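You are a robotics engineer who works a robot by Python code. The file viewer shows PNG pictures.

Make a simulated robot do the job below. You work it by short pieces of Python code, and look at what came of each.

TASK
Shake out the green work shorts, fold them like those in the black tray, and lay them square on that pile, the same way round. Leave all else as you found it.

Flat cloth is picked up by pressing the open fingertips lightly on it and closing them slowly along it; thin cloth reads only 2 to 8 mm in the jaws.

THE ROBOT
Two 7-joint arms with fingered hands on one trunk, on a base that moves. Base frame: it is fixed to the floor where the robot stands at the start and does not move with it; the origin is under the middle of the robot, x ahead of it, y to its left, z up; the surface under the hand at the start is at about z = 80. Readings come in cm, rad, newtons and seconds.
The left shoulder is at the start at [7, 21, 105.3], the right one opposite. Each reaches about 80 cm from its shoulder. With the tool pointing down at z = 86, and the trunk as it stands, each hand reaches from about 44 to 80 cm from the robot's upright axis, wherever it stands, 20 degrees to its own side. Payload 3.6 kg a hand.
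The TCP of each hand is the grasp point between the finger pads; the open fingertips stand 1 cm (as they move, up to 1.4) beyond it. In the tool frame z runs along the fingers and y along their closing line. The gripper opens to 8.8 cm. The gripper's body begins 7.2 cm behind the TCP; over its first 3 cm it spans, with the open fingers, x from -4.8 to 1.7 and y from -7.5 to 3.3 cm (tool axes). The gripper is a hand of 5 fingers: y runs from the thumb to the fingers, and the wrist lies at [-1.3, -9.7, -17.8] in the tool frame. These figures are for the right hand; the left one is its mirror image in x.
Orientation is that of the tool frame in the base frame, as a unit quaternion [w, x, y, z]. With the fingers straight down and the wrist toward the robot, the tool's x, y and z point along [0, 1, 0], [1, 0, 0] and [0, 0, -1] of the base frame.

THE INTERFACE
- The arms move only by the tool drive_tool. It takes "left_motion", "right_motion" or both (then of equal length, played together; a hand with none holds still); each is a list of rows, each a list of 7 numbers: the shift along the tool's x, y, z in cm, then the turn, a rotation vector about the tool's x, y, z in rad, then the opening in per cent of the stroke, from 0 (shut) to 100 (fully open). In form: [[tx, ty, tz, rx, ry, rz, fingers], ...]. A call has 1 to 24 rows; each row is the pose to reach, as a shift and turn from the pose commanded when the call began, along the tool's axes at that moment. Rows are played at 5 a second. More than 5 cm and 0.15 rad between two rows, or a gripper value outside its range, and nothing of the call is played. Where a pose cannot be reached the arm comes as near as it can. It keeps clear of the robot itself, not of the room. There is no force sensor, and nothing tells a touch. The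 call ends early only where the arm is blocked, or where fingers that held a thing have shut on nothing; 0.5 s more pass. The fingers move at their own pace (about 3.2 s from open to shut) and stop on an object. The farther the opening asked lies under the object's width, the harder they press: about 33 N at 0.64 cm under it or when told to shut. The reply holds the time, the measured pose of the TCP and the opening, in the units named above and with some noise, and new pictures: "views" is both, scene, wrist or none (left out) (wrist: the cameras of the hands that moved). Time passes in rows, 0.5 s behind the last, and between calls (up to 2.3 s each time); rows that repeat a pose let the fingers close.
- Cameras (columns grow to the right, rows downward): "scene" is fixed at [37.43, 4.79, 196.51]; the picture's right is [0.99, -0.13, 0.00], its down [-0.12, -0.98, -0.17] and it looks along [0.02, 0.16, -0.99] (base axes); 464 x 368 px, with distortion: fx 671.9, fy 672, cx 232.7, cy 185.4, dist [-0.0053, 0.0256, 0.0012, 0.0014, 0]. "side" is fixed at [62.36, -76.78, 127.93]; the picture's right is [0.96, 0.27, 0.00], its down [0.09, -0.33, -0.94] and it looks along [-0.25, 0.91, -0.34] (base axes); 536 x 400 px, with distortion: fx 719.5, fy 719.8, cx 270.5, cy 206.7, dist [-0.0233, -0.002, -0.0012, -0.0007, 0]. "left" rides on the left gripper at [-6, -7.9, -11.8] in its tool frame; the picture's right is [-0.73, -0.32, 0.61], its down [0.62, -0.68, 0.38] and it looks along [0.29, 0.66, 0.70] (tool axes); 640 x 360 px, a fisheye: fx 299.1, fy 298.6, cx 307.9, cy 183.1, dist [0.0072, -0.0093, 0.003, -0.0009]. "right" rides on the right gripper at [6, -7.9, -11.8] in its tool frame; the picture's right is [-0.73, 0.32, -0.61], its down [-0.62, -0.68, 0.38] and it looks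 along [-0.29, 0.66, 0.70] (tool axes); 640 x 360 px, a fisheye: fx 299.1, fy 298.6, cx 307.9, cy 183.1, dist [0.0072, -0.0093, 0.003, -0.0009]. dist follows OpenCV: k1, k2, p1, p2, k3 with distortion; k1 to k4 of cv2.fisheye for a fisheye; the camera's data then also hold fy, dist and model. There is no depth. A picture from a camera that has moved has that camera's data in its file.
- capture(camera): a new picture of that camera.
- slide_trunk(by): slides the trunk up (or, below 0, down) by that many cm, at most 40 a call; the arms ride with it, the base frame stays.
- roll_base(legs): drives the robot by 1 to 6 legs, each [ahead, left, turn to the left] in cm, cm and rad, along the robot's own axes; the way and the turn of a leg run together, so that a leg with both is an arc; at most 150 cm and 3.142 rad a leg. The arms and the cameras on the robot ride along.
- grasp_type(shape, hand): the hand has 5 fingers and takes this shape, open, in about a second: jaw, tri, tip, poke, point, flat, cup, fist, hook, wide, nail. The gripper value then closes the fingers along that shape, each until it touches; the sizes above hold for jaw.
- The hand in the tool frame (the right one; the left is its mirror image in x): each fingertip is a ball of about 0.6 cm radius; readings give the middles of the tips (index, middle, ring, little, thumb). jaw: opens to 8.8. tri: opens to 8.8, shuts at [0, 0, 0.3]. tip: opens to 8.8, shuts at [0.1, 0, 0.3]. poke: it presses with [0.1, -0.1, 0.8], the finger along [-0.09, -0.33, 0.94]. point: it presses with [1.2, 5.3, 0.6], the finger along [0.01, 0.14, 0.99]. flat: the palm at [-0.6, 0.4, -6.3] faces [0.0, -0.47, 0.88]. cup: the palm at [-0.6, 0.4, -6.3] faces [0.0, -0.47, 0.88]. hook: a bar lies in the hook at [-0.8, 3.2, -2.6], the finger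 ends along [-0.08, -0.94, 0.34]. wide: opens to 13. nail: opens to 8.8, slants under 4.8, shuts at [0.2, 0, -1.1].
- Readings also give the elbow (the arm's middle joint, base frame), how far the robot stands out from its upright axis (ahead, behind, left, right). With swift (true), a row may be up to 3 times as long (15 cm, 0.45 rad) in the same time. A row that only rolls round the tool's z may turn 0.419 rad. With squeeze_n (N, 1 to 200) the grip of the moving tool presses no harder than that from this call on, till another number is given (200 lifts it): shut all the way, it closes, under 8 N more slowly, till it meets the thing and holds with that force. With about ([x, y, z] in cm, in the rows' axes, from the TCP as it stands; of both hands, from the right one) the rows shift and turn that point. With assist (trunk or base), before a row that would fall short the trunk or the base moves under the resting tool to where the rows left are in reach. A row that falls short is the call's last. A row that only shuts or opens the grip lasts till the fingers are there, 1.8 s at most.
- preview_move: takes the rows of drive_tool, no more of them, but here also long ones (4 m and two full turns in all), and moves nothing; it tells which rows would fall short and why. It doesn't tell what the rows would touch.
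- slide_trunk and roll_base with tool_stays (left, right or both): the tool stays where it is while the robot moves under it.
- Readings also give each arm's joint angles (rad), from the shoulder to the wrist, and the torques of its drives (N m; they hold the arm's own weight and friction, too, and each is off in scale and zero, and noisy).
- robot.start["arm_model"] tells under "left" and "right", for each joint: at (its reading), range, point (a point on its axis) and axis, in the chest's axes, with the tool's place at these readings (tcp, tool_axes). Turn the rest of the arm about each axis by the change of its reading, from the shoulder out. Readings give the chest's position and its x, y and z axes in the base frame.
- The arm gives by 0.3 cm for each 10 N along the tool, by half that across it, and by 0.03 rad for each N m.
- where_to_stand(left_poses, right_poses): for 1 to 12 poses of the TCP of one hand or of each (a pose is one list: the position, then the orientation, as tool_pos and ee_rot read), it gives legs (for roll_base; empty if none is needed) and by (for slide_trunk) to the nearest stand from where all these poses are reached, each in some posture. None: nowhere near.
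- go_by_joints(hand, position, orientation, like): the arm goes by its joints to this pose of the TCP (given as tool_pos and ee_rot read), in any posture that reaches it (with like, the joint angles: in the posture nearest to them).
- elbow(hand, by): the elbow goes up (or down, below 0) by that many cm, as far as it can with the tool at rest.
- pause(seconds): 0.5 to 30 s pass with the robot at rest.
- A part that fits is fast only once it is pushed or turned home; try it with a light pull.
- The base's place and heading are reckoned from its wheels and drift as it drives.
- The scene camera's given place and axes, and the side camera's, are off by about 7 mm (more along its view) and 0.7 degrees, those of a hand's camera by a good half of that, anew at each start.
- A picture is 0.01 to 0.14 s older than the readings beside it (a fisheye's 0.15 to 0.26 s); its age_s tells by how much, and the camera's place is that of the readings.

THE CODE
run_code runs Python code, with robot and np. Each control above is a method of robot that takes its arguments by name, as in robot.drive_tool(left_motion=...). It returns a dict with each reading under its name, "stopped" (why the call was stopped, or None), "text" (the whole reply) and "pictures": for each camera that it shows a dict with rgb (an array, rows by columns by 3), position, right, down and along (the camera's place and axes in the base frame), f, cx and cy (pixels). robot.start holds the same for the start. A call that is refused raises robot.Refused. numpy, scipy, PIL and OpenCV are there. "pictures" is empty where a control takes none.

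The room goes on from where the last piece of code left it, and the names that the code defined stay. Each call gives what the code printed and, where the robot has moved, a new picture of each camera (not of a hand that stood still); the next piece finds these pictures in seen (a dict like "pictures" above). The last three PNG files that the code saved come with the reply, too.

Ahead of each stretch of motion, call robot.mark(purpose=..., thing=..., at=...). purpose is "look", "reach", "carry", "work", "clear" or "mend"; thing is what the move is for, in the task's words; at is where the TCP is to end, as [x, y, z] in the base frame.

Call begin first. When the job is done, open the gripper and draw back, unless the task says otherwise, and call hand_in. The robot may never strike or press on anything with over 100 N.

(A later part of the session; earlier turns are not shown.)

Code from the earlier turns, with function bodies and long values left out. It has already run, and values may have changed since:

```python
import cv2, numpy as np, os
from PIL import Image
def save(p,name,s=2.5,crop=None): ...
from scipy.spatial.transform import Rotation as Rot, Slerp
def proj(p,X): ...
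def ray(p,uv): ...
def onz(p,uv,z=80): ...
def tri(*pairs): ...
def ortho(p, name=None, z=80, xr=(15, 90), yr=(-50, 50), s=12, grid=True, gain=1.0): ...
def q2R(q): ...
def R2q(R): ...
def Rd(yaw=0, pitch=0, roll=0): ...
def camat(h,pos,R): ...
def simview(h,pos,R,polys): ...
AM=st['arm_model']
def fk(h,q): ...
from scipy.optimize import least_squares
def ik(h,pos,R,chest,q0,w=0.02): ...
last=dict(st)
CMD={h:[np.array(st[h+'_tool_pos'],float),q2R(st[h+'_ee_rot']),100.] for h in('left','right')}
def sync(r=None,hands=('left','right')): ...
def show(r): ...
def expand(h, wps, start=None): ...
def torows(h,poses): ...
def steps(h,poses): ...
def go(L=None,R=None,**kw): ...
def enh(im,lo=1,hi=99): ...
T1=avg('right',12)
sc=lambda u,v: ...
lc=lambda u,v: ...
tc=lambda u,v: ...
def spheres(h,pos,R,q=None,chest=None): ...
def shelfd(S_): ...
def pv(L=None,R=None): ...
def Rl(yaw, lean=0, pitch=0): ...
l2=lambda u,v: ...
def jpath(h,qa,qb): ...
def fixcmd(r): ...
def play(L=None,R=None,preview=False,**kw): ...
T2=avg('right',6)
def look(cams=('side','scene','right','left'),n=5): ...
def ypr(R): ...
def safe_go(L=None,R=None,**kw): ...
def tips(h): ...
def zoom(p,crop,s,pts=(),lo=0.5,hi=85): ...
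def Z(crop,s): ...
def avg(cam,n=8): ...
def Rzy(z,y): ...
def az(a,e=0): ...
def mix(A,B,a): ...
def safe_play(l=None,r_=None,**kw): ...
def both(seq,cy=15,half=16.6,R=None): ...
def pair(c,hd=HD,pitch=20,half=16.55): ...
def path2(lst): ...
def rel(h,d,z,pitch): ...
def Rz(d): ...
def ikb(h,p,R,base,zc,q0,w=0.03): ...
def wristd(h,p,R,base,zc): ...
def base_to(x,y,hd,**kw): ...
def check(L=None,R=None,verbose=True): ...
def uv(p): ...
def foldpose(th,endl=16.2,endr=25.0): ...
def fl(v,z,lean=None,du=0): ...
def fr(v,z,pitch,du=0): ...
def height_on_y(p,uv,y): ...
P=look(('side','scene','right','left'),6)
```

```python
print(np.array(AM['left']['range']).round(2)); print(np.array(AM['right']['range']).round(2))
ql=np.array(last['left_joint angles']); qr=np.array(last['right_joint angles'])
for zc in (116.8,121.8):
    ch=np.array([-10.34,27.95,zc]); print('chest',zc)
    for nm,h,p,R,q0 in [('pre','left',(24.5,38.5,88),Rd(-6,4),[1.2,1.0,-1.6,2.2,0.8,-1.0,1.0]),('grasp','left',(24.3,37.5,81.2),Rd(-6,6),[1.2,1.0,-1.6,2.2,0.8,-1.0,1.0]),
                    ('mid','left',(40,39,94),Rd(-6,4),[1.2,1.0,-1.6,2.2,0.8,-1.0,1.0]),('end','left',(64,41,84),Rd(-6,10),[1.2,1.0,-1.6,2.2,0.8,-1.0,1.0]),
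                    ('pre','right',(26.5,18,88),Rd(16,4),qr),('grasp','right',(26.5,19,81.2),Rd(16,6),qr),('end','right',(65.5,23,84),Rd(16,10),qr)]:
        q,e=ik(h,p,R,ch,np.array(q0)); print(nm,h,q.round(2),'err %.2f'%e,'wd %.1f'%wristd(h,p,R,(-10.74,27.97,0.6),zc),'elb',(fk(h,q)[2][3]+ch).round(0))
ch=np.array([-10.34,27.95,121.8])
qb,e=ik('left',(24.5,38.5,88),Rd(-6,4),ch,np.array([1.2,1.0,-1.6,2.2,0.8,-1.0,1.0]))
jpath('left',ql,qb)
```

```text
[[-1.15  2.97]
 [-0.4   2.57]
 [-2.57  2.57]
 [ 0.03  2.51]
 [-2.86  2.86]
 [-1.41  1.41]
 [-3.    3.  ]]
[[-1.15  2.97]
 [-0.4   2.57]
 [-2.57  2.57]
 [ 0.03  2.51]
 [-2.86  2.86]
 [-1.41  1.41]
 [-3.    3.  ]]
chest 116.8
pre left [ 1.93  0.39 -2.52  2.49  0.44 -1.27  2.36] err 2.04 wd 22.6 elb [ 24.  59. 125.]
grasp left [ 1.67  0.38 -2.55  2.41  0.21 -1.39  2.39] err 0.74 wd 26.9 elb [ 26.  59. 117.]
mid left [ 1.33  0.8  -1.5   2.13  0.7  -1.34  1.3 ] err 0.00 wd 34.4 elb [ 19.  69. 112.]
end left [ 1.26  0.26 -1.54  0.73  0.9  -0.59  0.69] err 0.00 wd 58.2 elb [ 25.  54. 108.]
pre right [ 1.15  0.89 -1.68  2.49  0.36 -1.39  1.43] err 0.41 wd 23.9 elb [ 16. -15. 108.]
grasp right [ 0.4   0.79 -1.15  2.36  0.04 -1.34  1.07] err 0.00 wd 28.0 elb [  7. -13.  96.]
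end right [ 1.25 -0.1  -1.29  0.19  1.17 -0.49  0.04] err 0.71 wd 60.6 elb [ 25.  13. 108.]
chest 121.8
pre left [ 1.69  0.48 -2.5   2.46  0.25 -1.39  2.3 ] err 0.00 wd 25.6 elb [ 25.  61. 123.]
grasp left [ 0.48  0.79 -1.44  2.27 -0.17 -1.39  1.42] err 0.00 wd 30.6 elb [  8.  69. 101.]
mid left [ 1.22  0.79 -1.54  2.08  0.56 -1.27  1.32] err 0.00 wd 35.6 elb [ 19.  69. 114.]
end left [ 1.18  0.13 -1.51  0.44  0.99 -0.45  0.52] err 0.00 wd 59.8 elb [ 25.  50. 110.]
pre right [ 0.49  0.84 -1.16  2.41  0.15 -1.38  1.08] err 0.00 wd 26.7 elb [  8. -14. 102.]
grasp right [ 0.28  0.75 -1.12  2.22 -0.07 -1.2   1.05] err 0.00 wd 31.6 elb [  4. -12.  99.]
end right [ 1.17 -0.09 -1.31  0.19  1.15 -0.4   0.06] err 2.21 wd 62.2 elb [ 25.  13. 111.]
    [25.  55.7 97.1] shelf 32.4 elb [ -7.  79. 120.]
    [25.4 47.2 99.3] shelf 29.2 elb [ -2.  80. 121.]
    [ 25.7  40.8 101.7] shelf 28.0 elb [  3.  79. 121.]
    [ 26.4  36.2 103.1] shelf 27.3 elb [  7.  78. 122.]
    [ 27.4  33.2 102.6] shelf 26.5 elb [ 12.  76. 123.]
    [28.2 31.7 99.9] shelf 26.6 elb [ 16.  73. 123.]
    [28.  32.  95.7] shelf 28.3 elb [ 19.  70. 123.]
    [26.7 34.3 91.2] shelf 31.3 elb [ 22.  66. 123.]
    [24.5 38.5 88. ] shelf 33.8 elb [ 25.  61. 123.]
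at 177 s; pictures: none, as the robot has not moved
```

```python
robot.mark(purpose='reach',thing='hems of the green work shorts',at=[25.5,19,87])
r=robot.slide_trunk(by=8); last.update(r); sync(); show(r)
r=safe_go(R=[((25.5,19,87.5),Rd(16,6),62,10)])
if r: show(r)
ch=np.array(last['chest position']); ql=np.array(last['left_joint angles'])
for q0 in ([0.6,0.8,-1.4,2.2,0.0,-1.2,1.3],[0.9,0.9,-1.6,2.2,0.2,-1.2,1.5]):
    qb,e=ik('left',(23.8,37.5,87.5),Rd(-6,6),ch,np.array(q0)); print(qb.round(2),e)
    jpath('left',ql,qb)
```

```text
t 178.1 stopped: None
left [24.93, 56.14, 99.87] cmd [24.93 56.14 99.87] angerr 0.000 w 5.14 q [1.798, 1.772, -2.101, 2.393, -1.737, 0.668, 3.002] elb [-7.3, 79.4, 122.6] tq [3.55, -1.33, 4.6, 1.5, 0.17, -0.4, -0.07]
right [29.0, 25.46, 96.07] cmd [29.   25.46 96.07] angerr 0.000 w 3.8 q [1.115, 0.745, -1.414, 2.061, 1.377, -0.962, -0.291] elb [19.2, -11.7, 114.5] tq [11.61, 1.62, 6.96, 2.41, 0.49, 0.5, 0.12]
chest [-10.21, 27.87, 124.87] base [-10.25, 27.97, 0.011]
right shelf min 27.2 at row 1 body over table 9.9 ikerr 0.00
arm-arm [22, 23, 23, 24, 26, 27, 28, 29, 30, 30]
{'right': (10, (np.float64(1.13), 0.126))}
every row is in reach
right fingertips at the last pose, as now bent (base frame): [[27.9, 20.3, 87.4], [28.3, 18.9, 87.5], [28.7, 17.6, 87.7], [29.1, 16.3, 88.8], [23.1, 18.3, 86.9]]
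t 180.7 stopped: None
left [24.92, 56.06, 99.91] cmd [24.93 56.14 99.87] angerr 0.003 w 5.14 q [1.798, 1.768, -2.1, 2.395, -1.74, 0.668, 3.007] elb [-7.2, 79.41, 122.6] tq [2.8, -2.23, 4.71, 1.1, 0.07, -0.5, -0.14]
right [25.5, 19.03, 87.52] cmd [25.5 19.  87.5] angerr 0.006 w 5.49 q [0.454, 0.831, -1.292, 2.353, -0.04, -1.312, 1.19] elb [7.7, -13.8, 104.8] tq [6.33, 2.44, 4.08, 4.54, -0.17, 0.22, 0.04]
chest [-10.29, 27.85, 124.84] base [-10.25, 27.97, 0.011]
t 180.7 stopped: None
left [24.92, 56.06, 99.91] cmd [24.93 56.14 99.87] angerr 0.003 w 5.14 q [1.798, 1.768, -2.1, 2.395, -1.74, 0.668, 3.007] elb [-7.2, 79.41, 122.6] tq [2.8, -2.23, 4.71, 1.1, 0.07, -0.5, -0.14]
right [25.5, 19.03, 87.52] cmd [25.5 19.  87.5] angerr 0.006 w 5.49 q [0.454, 0.831, -1.292, 2.353, -0.04, -1.312, 1.19] elb [7.7, -13.8, 104.8] tq [6.33, 2.44, 4.08, 4.54, -0.17, 0.22, 0.04]
chest [-10.29, 27.85, 124.84] base [-10.25, 27.97, 0.011]
[-0.07  0.58 -0.81  2.38 -0.23 -1.39  0.88] 0.0001954605596392878
    [ 25.1  55.5 100.1] shelf 31.6 elb [ -7.  79. 123.]
    [ 26.4  48.9 101.5] shelf 28.7 elb [ -2.  80. 124.]
    [ 27.4  42.1 103.3] shelf 27.8 elb [  2.  79. 123.]
    [ 28.7  36.6 105.1] shelf 27.4 elb [  6.  78. 120.]
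    [ 30.5  33.2 106.2] shelf 25.8 elb [  8.  76. 116.]
    [ 32.4  32.4 105.1] shelf 23.7 elb [  8.  74. 111.]
    [ 33.   33.5 101. ] shelf 23.0 elb [  6.  71. 105.]
    [30.5 35.6 94.4] shelf 27.3 elb [  2.  67. 101.]
    [23.8 37.5 87.5] shelf 35.2 elb [-3. 64. 98.]
[-0.07  0.58 -0.81  2.38 -0.23 -1.39  0.88] 0.00027961390301548867
    [ 25.1  55.5 100.1] shelf 31.6 elb [ -7.  79. 123.]
    [ 26.4  48.9 101.5] shelf 28.7 elb [ -2.  80. 124.]
    [ 27.4  42.1 103.3] shelf 27.8 elb [  2.  79. 123.]
    [ 28.7  36.6 105.1] shelf 27.4 elb [  6.  78. 120.]
    [ 30.5  33.2 106.2] shelf 25.8 elb [  8.  76. 116.]
    [ 32.4  32.4 105.1] shelf 23.7 elb [  8.  74. 111.]
    [ 33.   33.5 101. ] shelf 23.0 elb [  6.  71. 105.]
    [30.5 35.6 94.4] shelf 27.3 elb [  2.  67. 101.]
    [23.8 37.5 87.5] shelf 35.2 elb [-3. 64. 98.]
at 181 s; pictures: scene, right, left, side
```

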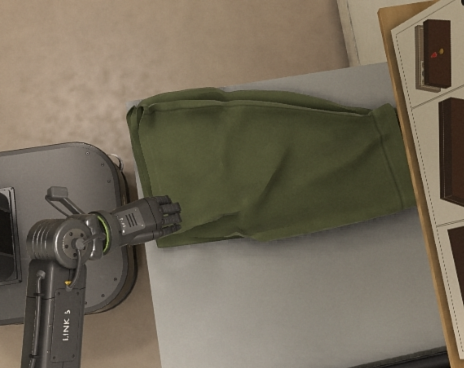

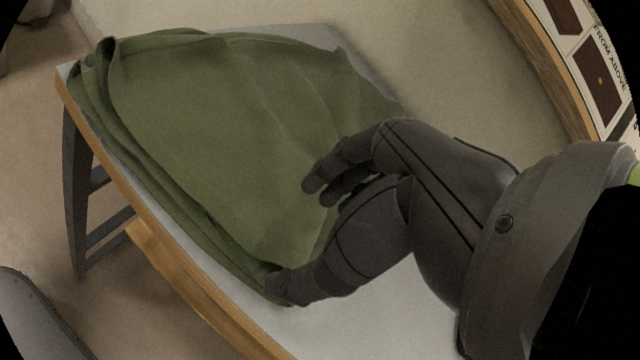

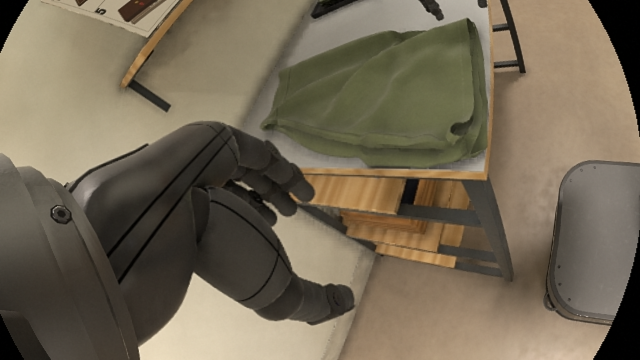

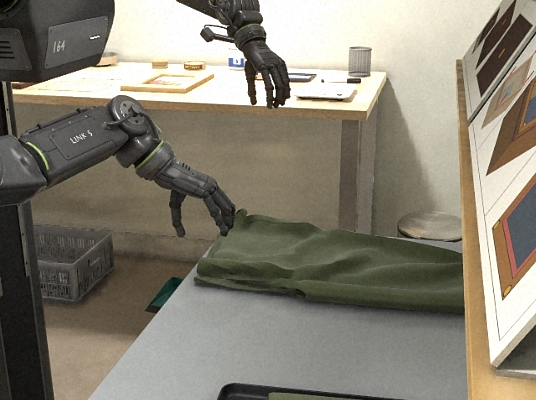

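```python
P=look(('side','scene','right','left'),6)
ortho(P['scene'],'o_scene.png',z=81,xr=(17,50),yr=(10,48),s=24,gain=1.3)
ortho(P['left'],'o_left.png',z=81,xr=(17,50),yr=(10,48),s=24,gain=1.3)
ortho(P['right'],'o_right.png',z=81,xr=(17,50),yr=(10,48),s=24,gain=1.3)
ch=np.array(last['chest position']); A=np.array(last['chest axes']).T
def ikq3(h,pos,R,chest,q0,q3):
    rg=np.array(AM[h]['range']); tp=A.T@(np.array(pos)-np.array(chest)); R=A.T@R
    def f(q):
        p,Rr,_,_=fk(h,q); return np.r_[p-tp,30*Rot.from_matrix(Rr@R.T).as_rotvec(),10*(q[2]-q3)]
    r=least_squares(f,np.array(q0,float),max_nfev=80); return r.x
for z in (87.5,81.2):
  for yaw,pit in ((-6,6),(-6,14),(-14,6),(-14,12),(-20,8)):
    print(z,yaw,pit,[ (q3,ikq3('left',(23.8,37.5,z),Rd(yaw,pit),ch,[0.5,0.8,q3,2.3,0,-1.3,1.3],q3)[[3,5]].round(2).tolist()) for q3 in (-0.9,-1.3,-1.7,-2.1)])
```

```text
87.5 -6 6 [(-0.9, [2.38, -1.41]), (-1.3, [2.38, -1.47]), (-1.7, [2.38, -1.5]), (-2.1, [2.38, -1.5])]
87.5 -6 14 [(-0.9, [2.37, -1.28]), (-1.3, [2.37, -1.4]), (-1.7, [2.37, -1.5]), (-2.1, [2.37, -1.58])]
87.5 -14 6 [(-0.9, [2.38, -1.31]), (-1.3, [2.38, -1.33]), (-1.7, [2.38, -1.35]), (-2.1, [2.38, -1.36])]
87.5 -14 12 [(-0.9, [2.38, -1.19]), (-1.3, [2.38, -1.27]), (-1.7, [2.38, -1.33]), (-2.1, [2.38, -1.39])]
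87.5 -20 8 [(-0.9, [2.38, -1.18]), (-1.3, [2.38, -1.21]), (-1.7, [2.38, -1.23]), (-2.1, [2.38, -1.25])]
81.2 -6 6 [(-0.9, [2.18, -1.21]), (-1.3, [2.18, -1.3]), (-1.7, [2.18, -1.36]), (-2.1, [2.18, -1.4])]
81.2 -6 14 [(-0.9, [2.17, -1.08]), (-1.3, [2.17, -1.24]), (-1.7, [2.17, -1.36]), (-2.1, [2.17, -1.47])]
81.2 -14 6 [(-0.9, [2.19, -1.1]), (-1.3, [2.19, -1.17]), (-1.7, [2.19, -1.22]), (-2.1, [2.19, -1.26])]
81.2 -14 12 [(-0.9, [2.18, -1.0]), (-1.3, [2.18, -1.11]), (-1.7, [2.18, -1.2]), (-2.1, [2.18, -1.3])]
81.2 -20 8 [(-0.9, [2.19, -0.99]), (-1.3, [2.19, -1.04]), (-1.7, [2.19, -1.1]), (-2.1, [2.19, -1.16])]
at 181 s; pictures: o_scene.png, o_left.png, o_right.png
```

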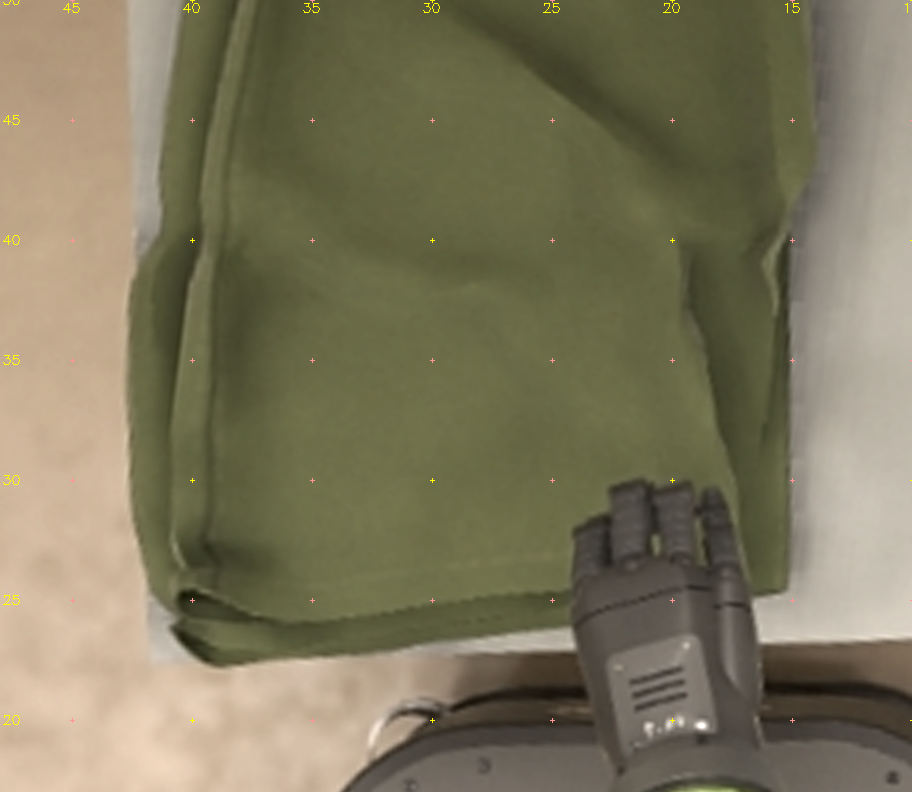

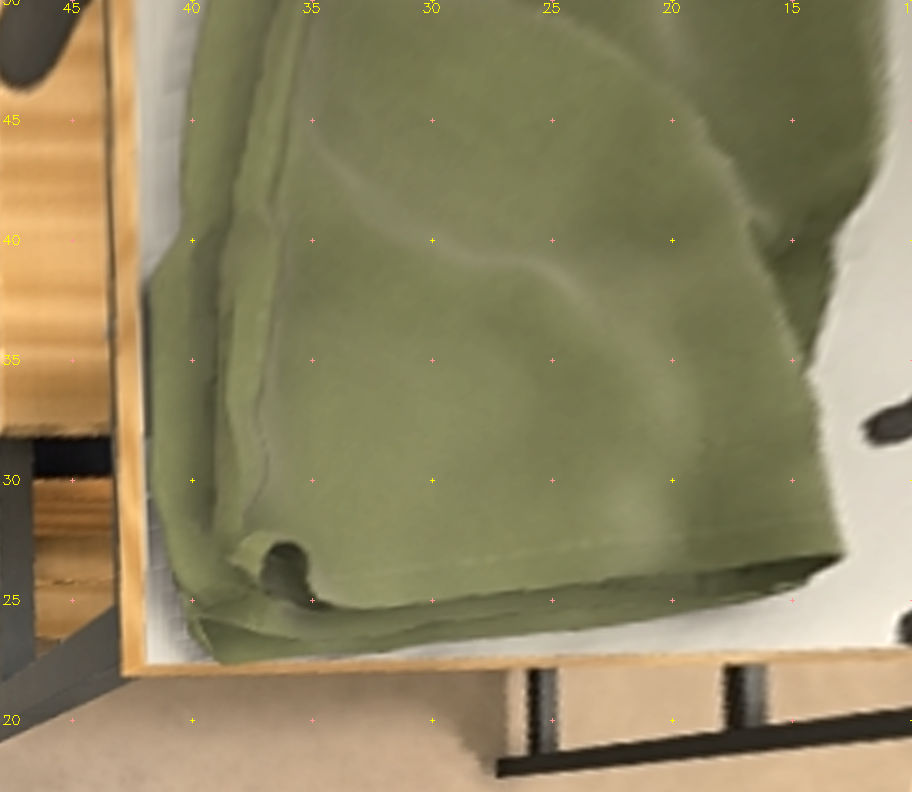

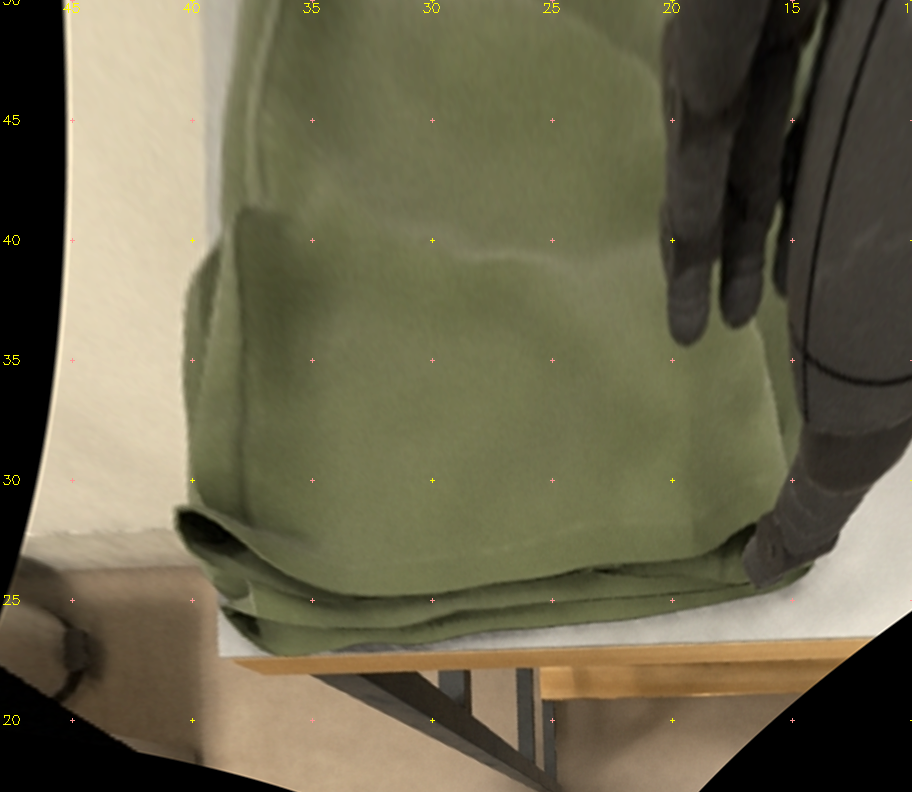

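```python
ch=np.array(last['chest position']); ql=np.array(last['left_joint angles'])
pL=np.array([24.4,37,86.5]); RL=Rd(-12,8)
qb=ikq3('left',pL,RL,ch,[0.5,0.8,-1.35,2.3,0,-1.3,1.3],-1.35); print(qb.round(2))
jpath('left',ql,qb)
# clearance to the right hand on the way
sr=spheres('right',CMD['right'][0],CMD['right'][1])
dm=[]
for a in np.linspace(0,1,21):
    q=ql+(qb-ql)*a; p,R,pts,_=fk('left',q); sl=spheres('left',p+ch,R,q,ch)
    dm.append(min(np.linalg.norm(c-d)-r-s for c,r in sl for d,s in sr))
print(np.round(dm,1))
if min(dm)>3:
    robot.mark(purpose='reach',thing='hems of the green work shorts',at=pL.tolist())
    r=robot.go_by_joints(hand='left',position=pL.tolist(),orientation=list(map(float,R2q(RL))),like=qb.tolist()); last.update(r); sync(hands=('left',)); show(r)
    for h in ('left','right'):
        t=np.array(last[h+'_fingertips']); print(h,((t-np.array(last[h+'_tool_pos']))@q2R(last[h+'_ee_rot'])).round(2).tolist(), t.round(1).tolist())
```

```text
[ 0.43  0.81 -1.35  2.34 -0.15 -1.33  1.27]
    [ 25.1  55.5 100.1] shelf 31.6 elb [ -7.  79. 123.]
    [ 26.1  49.7 101.3] shelf 29.0 elb [ -3.  80. 124.]
    [ 27.4  44.4 102.6] shelf 27.4 elb [  0.  79. 124.]
    [ 29.   40.3 103.6] shelf 26.2 elb [  4.  79. 122.]
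    [ 30.8  37.6 103.4] shelf 24.7 elb [  6.  77. 120.]
    [ 32.3  36.4 101.4] shelf 23.3 elb [  8.  76. 116.]
    [32.4 36.1 97.4] shelf 24.2 elb [  9.  74. 112.]
    [30.  36.4 92. ] shelf 28.3 elb [  9.  72. 108.]
    [24.5 36.6 86.6] shelf 34.8 elb [  7.  69. 104.]
[29.8 27.6 25.6 23.9 22.4 21.1 20.1 19.4 18.9 18.6 18.3 18.  16.5 15.
 13.5 12.1 10.7  9.4  8.3  7.4  6.7]
t 184.0 stopped: None
left [24.38, 37.03, 86.47] cmd [24.38 37.03 86.47] angerr 0.000 w 5.15 q [0.387, 0.808, -1.307, 2.346, -0.166, -1.33, 1.237] elb [5.6, 69.2, 103.6] tq [4.76, 3.6, 3.44, 4.19, -0.58, 0.29, 0.02]
right [25.5, 18.96, 87.53] cmd [25.5 19.  87.5] angerr 0.004 w 5.49 q [0.456, 0.831, -1.293, 2.356, -0.038, -1.314, 1.189] elb [7.7, -13.9, 104.7] tq [6.39, 3.59, 4.25, 4.24, -0.27, 0.27, 0.07]
chest [-10.26, 27.75, 124.77] base [-10.25, 27.97, 0.011]
left [[-38.21, -29.05, 82.95], [-38.03, -27.7, 83.12], [-37.56, -26.52, 83.59], [-37.2, -25.38, 84.86], [-44.61, -27.3, 83.32]] [[-0.4, 3.3, 0.3], [0.9, 3.1, 0.3], [2.2, 3.3, 0.0], [3.6, 3.4, -1.1], [-0.0, -3.4, 0.2]]
right [[-8.14, -37.34, 83.62], [-7.9, -38.71, 83.66], [-7.38, -40.03, 83.7], [-6.89, -41.33, 84.63], [-14.57, -39.65, 83.44]] [[0.5, 3.4, 0.4], [-0.9, 3.2, 0.2], [-2.3, 3.4, 0.1], [-3.6, 3.5, -1.0], [0.0, -3.4, 0.4]]
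at 184 s; pictures: scene, left, side
```

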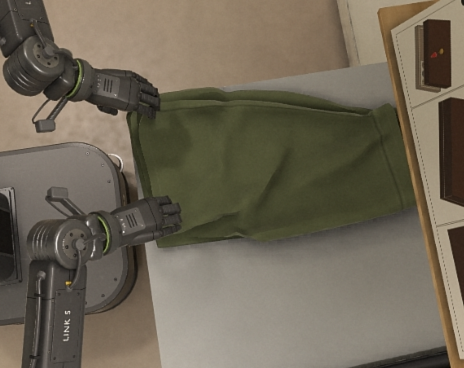

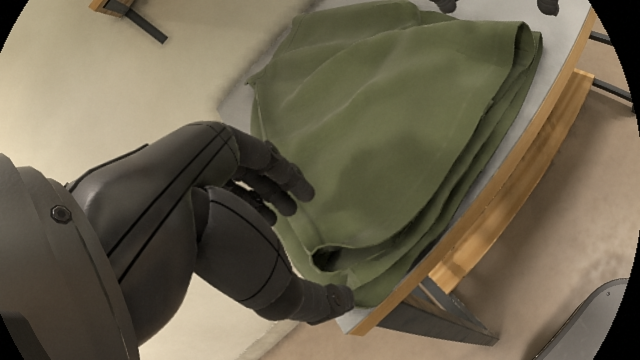

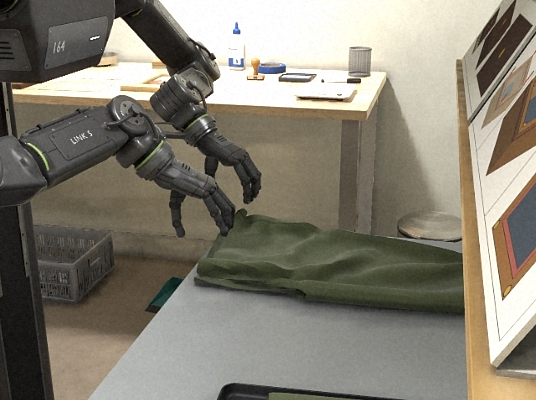

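```python
RR=Rd(16,6); RL=Rd(-12,8)
gR=np.array([25.8,19.4,81.25]); gL=np.array([24.3,37.0,81.3])
eR=gR+1.8*az(16,0)+[0,0,-0.25]; eL=gL+2.0*az(-12,0)+[0,0,-0.3]
print(az(16,0),eR,eL)
robot.mark(purpose='reach',thing='hems of the green work shorts',at=eR.tolist())
r=safe_go(L=[(gL+[0,0,1.2],RL,55,3),(gL,None,55,2),(eL,None,0,9),(None,None,0,4)],
          R=[(gR+[0,0,1.2],RR,52,3),(gR,None,52,2),(eR,None,0,9),(None,None,0,4)])
```

```text
[0.9612617  0.27563736 0.        ] [27.53027105 19.89614724 81.        ] [26.2562952  36.58417662 81.        ]
left shelf min 35.7 at row 1 body over table 3.5 ikerr 0.00
right shelf min 34.7 at row 1 body over table 3.4 ikerr 0.00
arm-arm [7, 7, 7, 7, 7, 6, 6, 6, 6, 6, 6, 6, 6, 6, 6, 6, 6, 6]
{'left': (18, (np.float64(1.32), 0.001)), 'right': (18, (np.float64(1.69), 0.0))}
every row is in reach
left fingertips at the last pose, as now bent (base frame): [[29.3, 35.4, 81.2], [29.6, 36.8, 81.2], [29.9, 38.1, 81.5], [30.2, 39.4, 82.5], [23.1, 37.2, 80.4]]
right fingertips at the last pose, as now bent (base frame): [[30.6, 21.4, 80.9], [31.0, 20.0, 81.0], [31.5, 18.7, 81.3], [31.8, 17.4, 82.3], [24.4, 19.0, 80.3]]
t 187.7 stopped: None
left [26.25, 36.48, 81.26] cmd [26.26 36.58 81.  ] angerr 0.004 w 0.93 q [0.356, 0.74, -1.309, 2.133, -0.223, -1.183, 1.271] elb [5.4, 67.6, 102.1] tq [4.06, 3.95, 2.24, 3.13, -0.07, 0.06, -0.05]
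right [27.54, 19.83, 81.26] cmd [27.53 19.9  81.  ] angerr 0.006 w 0.3 q [0.426, 0.75, -1.326, 2.108, -0.12, -1.141, 1.223] elb [7.7, -11.9, 102.9] tq [5.41, 3.44, 2.87, 2.43, 0.4, -0.06, 0.04]
chest [-10.4, 27.75, 124.82] base [-10.25, 27.97, 0.011]
at 188 s; pictures: scene, right, left, side
```

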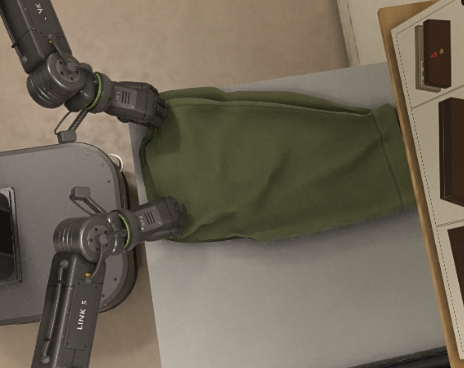

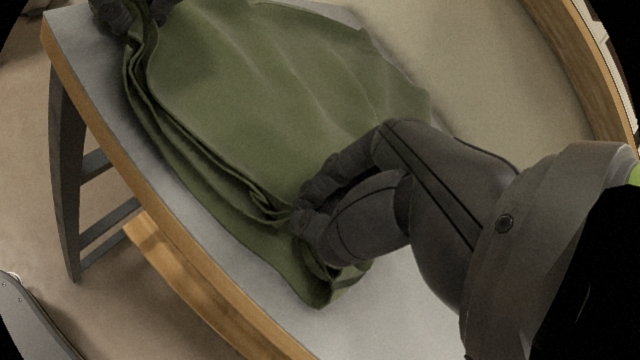

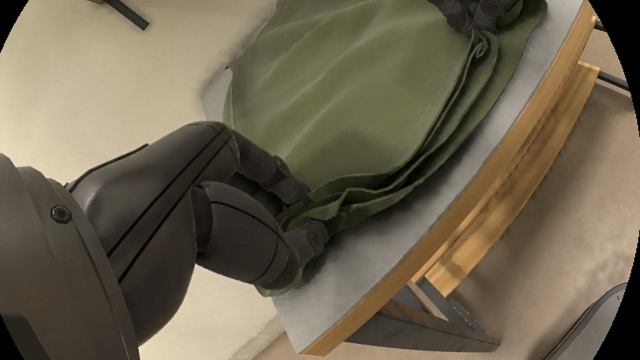

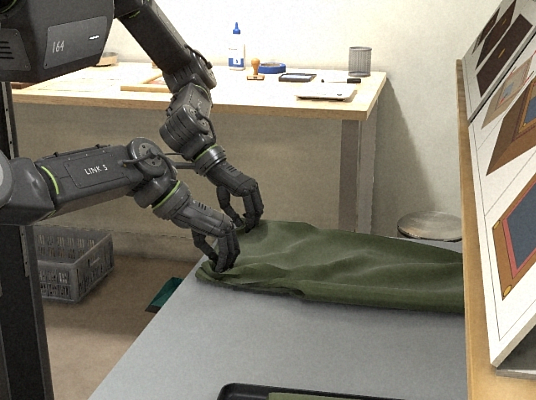

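```python
P=look(('side','scene','right','left'),8)
def zz(p,crop,s,name,g=0.65):
    x0,y0,x1,y1=crop; im=np.asarray(p['rgb'])[y0:y1,x0:x1].astype(float)
    im=cv2.resize(im,None,fx=s,fy=s,interpolation=cv2.INTER_CUBIC); hi=np.percentile(im,88)
    im=np.clip(np.clip(im/hi,0,4)**g*215,0,255).astype(np.uint8); Image.fromarray(im).save(name)
zz(P['right'],(170,130,400,330),5,'a.png')
zz(P['left'],(380,0,580,150),6,'b.png')
zz(P['side'],(170,180,330,310),7,'c.png')
```

```text
at 188 s; pictures: a.png, b.png, c.png
```

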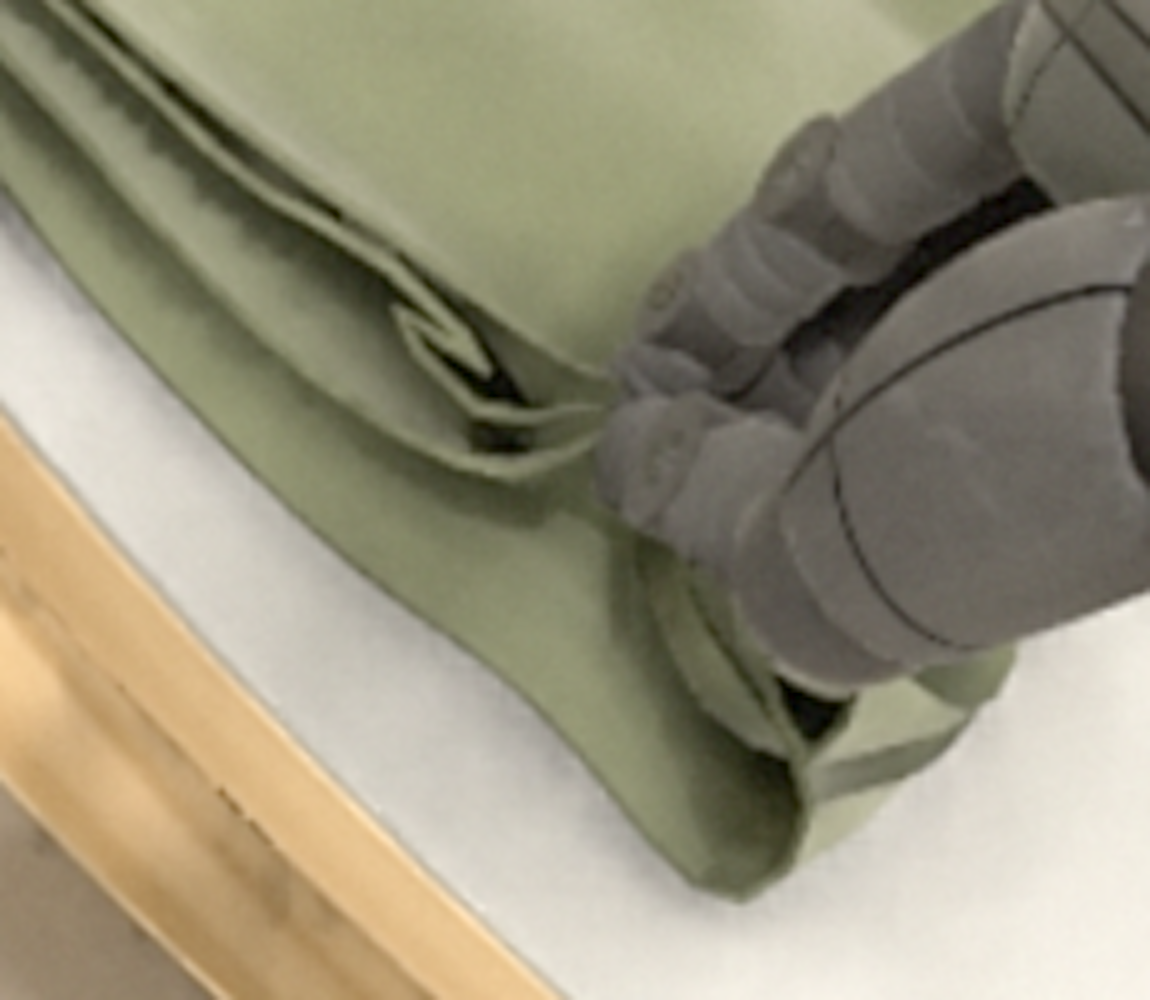

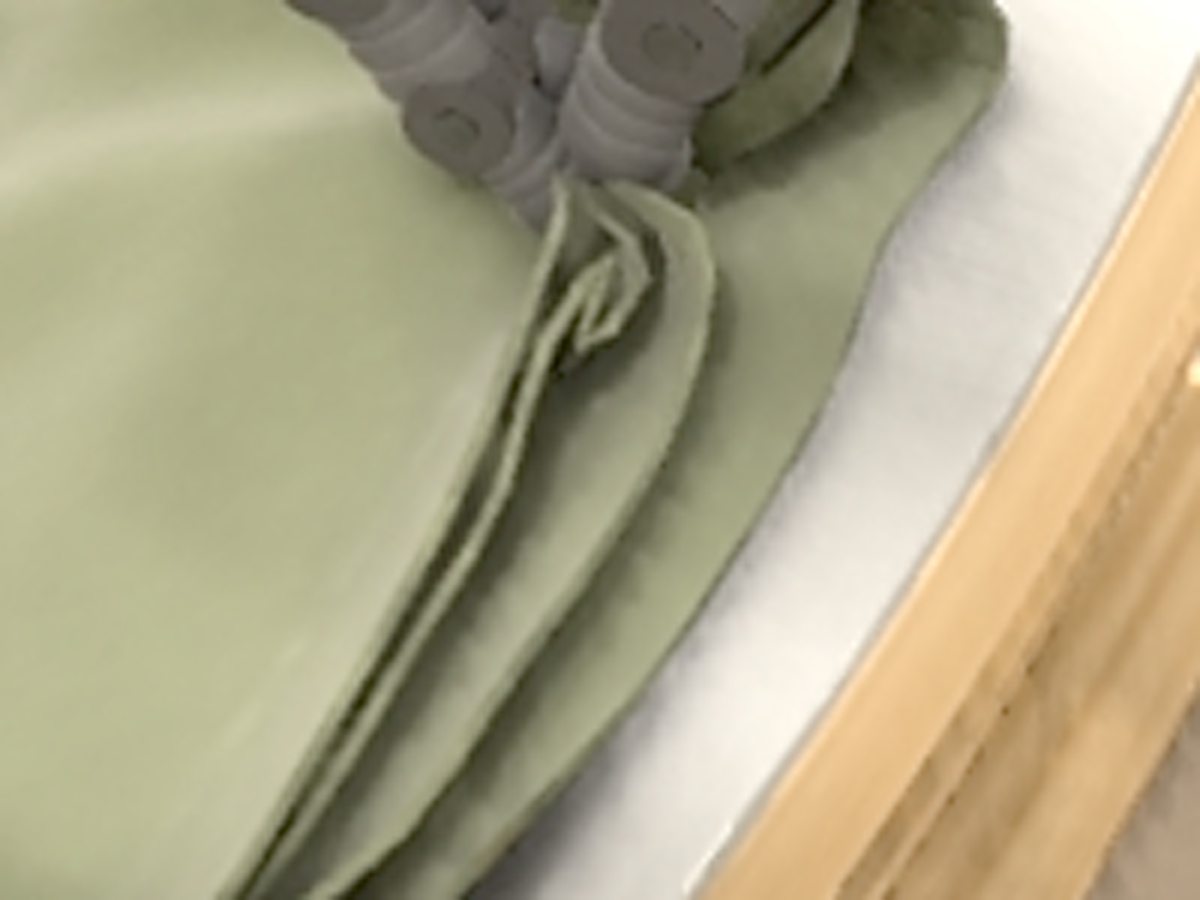

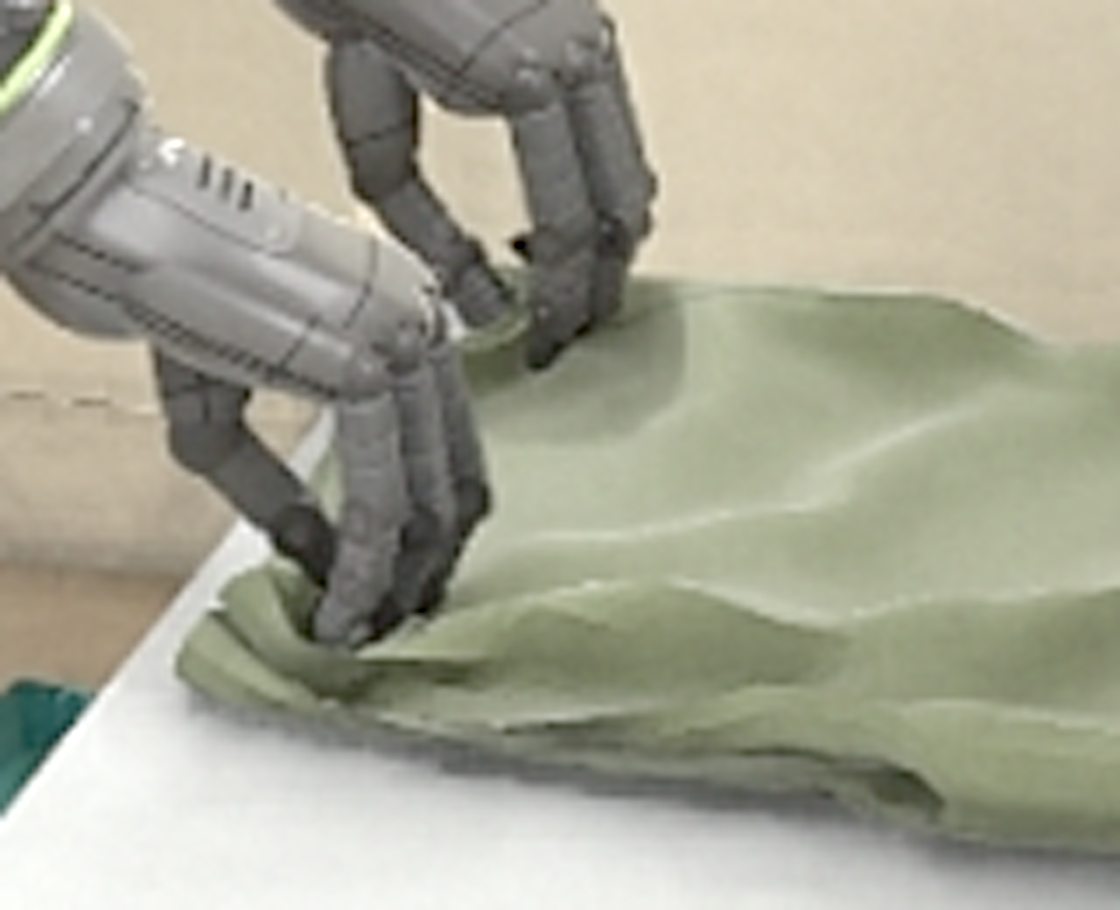

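```python
n_=az(5.8,0); 
pR0=CMD['right'][0].copy(); pL0=CMD['left'][0].copy()
robot.mark(purpose='work',thing='green work shorts (cross fold)',at=[45,21.7,93.5])
r=safe_go(L=[(pL0+1.2*n_+[0,0,2.5],None,0,2),(pL0+10*n_+[0,0,12.5],Rd(-10,6),0,7)],
          R=[(pR0+1.2*n_+[0,0,2.5],None,0,2),(pR0+10*n_+[0,0,12.5],Rd(16,6),0,7)])
if r and not r['stopped']:
    r=base_to(-2.5,28.7,0.6)
```

```text
left shelf min 21.3 at row 9 body over table 4.8 ikerr 0.00
right shelf min 20.5 at row 9 body over table 4.6 ikerr 0.00
arm-arm [6, 6, 6, 5, 5, 5, 5, 5, 5]
{'left': (9, (np.float64(1.9), 0.007)), 'right': (9, (np.float64(1.9), 0.0))}
every row is in reach
left fingertips at the last pose, as now bent (base frame): [[37.6, 36.9, 93.3], [37.4, 38.2, 93.3], [37.4, 39.7, 93.5], [37.4, 41.0, 94.6], [36.3, 37.3, 93.8]]
right fingertips at the last pose, as now bent (base frame): [[38.3, 21.8, 93.2], [38.3, 20.4, 93.4], [38.3, 18.8, 93.5], [38.8, 17.6, 94.5], [37.7, 21.4, 93.7]]
t 190.3 stopped: None
left [36.24, 37.58, 93.52] cmd [36.21 37.59 93.5 ] angerr 0.005 w 0.79 q [0.712, 0.721, -1.131, 2.173, 0.3, -1.379, 1.07] elb [13.2, 67.3, 106.8] tq [8.59, 2.28, 4.88, 2.88, -0.68, 0.34, -0.04]
right [37.49, 20.85, 93.53] cmd [37.48 20.91 93.5 ] angerr 0.004 w 0.0 q [0.759, 0.688, -1.162, 2.117, 0.342, -1.312, 1.014] elb [15.3, -10.4, 107.1] tq [9.74, 1.67, 6.01, 3.72, -0.34, 0.42, 0.09]
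chest [-10.13, 27.75, 124.74] base [-10.25, 27.97, 0.011]
t 192.2 stopped: None
left [43.75, 38.4, 93.51] cmd [43.75 38.4  93.51] angerr 0.000 w 0.28 q [0.71, 0.723, -1.131, 2.171, 0.298, -1.377, 1.07] elb [20.7, 68.1, 106.8] tq [9.64, 2.32, 4.95, 2.87, -0.51, 0.31, -0.1]
right [45.04, 21.66, 93.54] cmd [45.04 21.66 93.54] angerr 0.000 w 0.0 q [0.761, 0.686, -1.162, 2.115, 0.342, -1.312, 1.014] elb [22.9, -9.6, 107.1] tq [10.36, 1.71, 5.83, 3.06, -0.16, 0.47, 0.02]
chest [-2.64, 28.45, 124.74] base [-2.87, 28.36, 0.012]
at 192 s; pictures: scene, right, left, side
```

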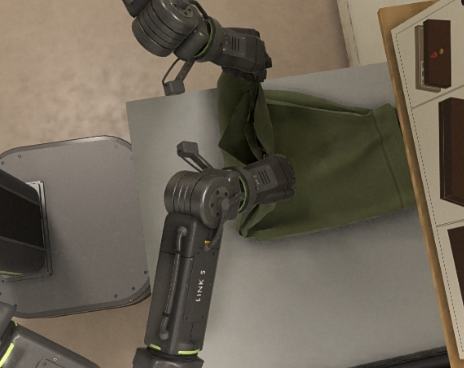

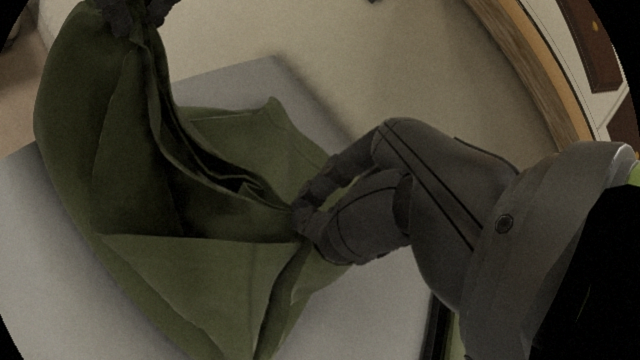

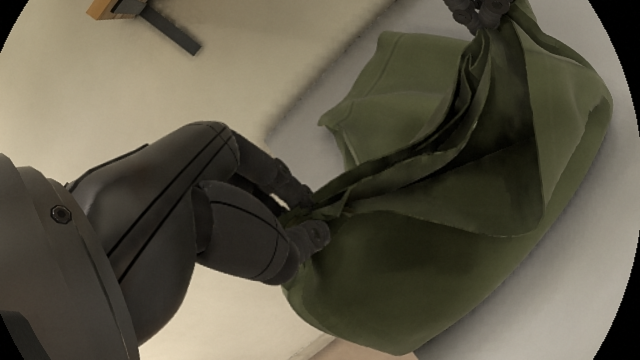

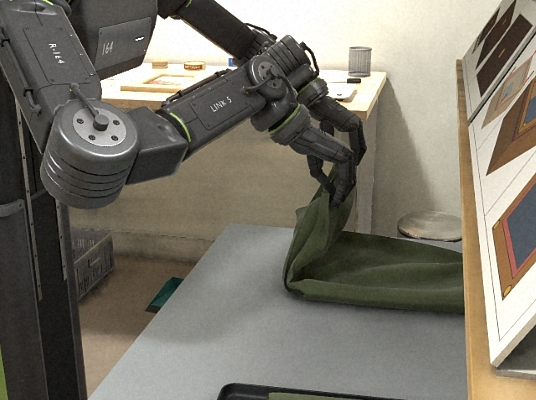

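```python
P=look(('side','scene','right','left'),8)
zz(P['right'],(20,0,400,360),3,'a.png')
zz(P['left'],(250,0,630,360),3,'b.png')
zz(P['side'],(250,140,420,320),6,'c.png')
```

```text
at 192 s; pictures: a.png, b.png, c.png
```

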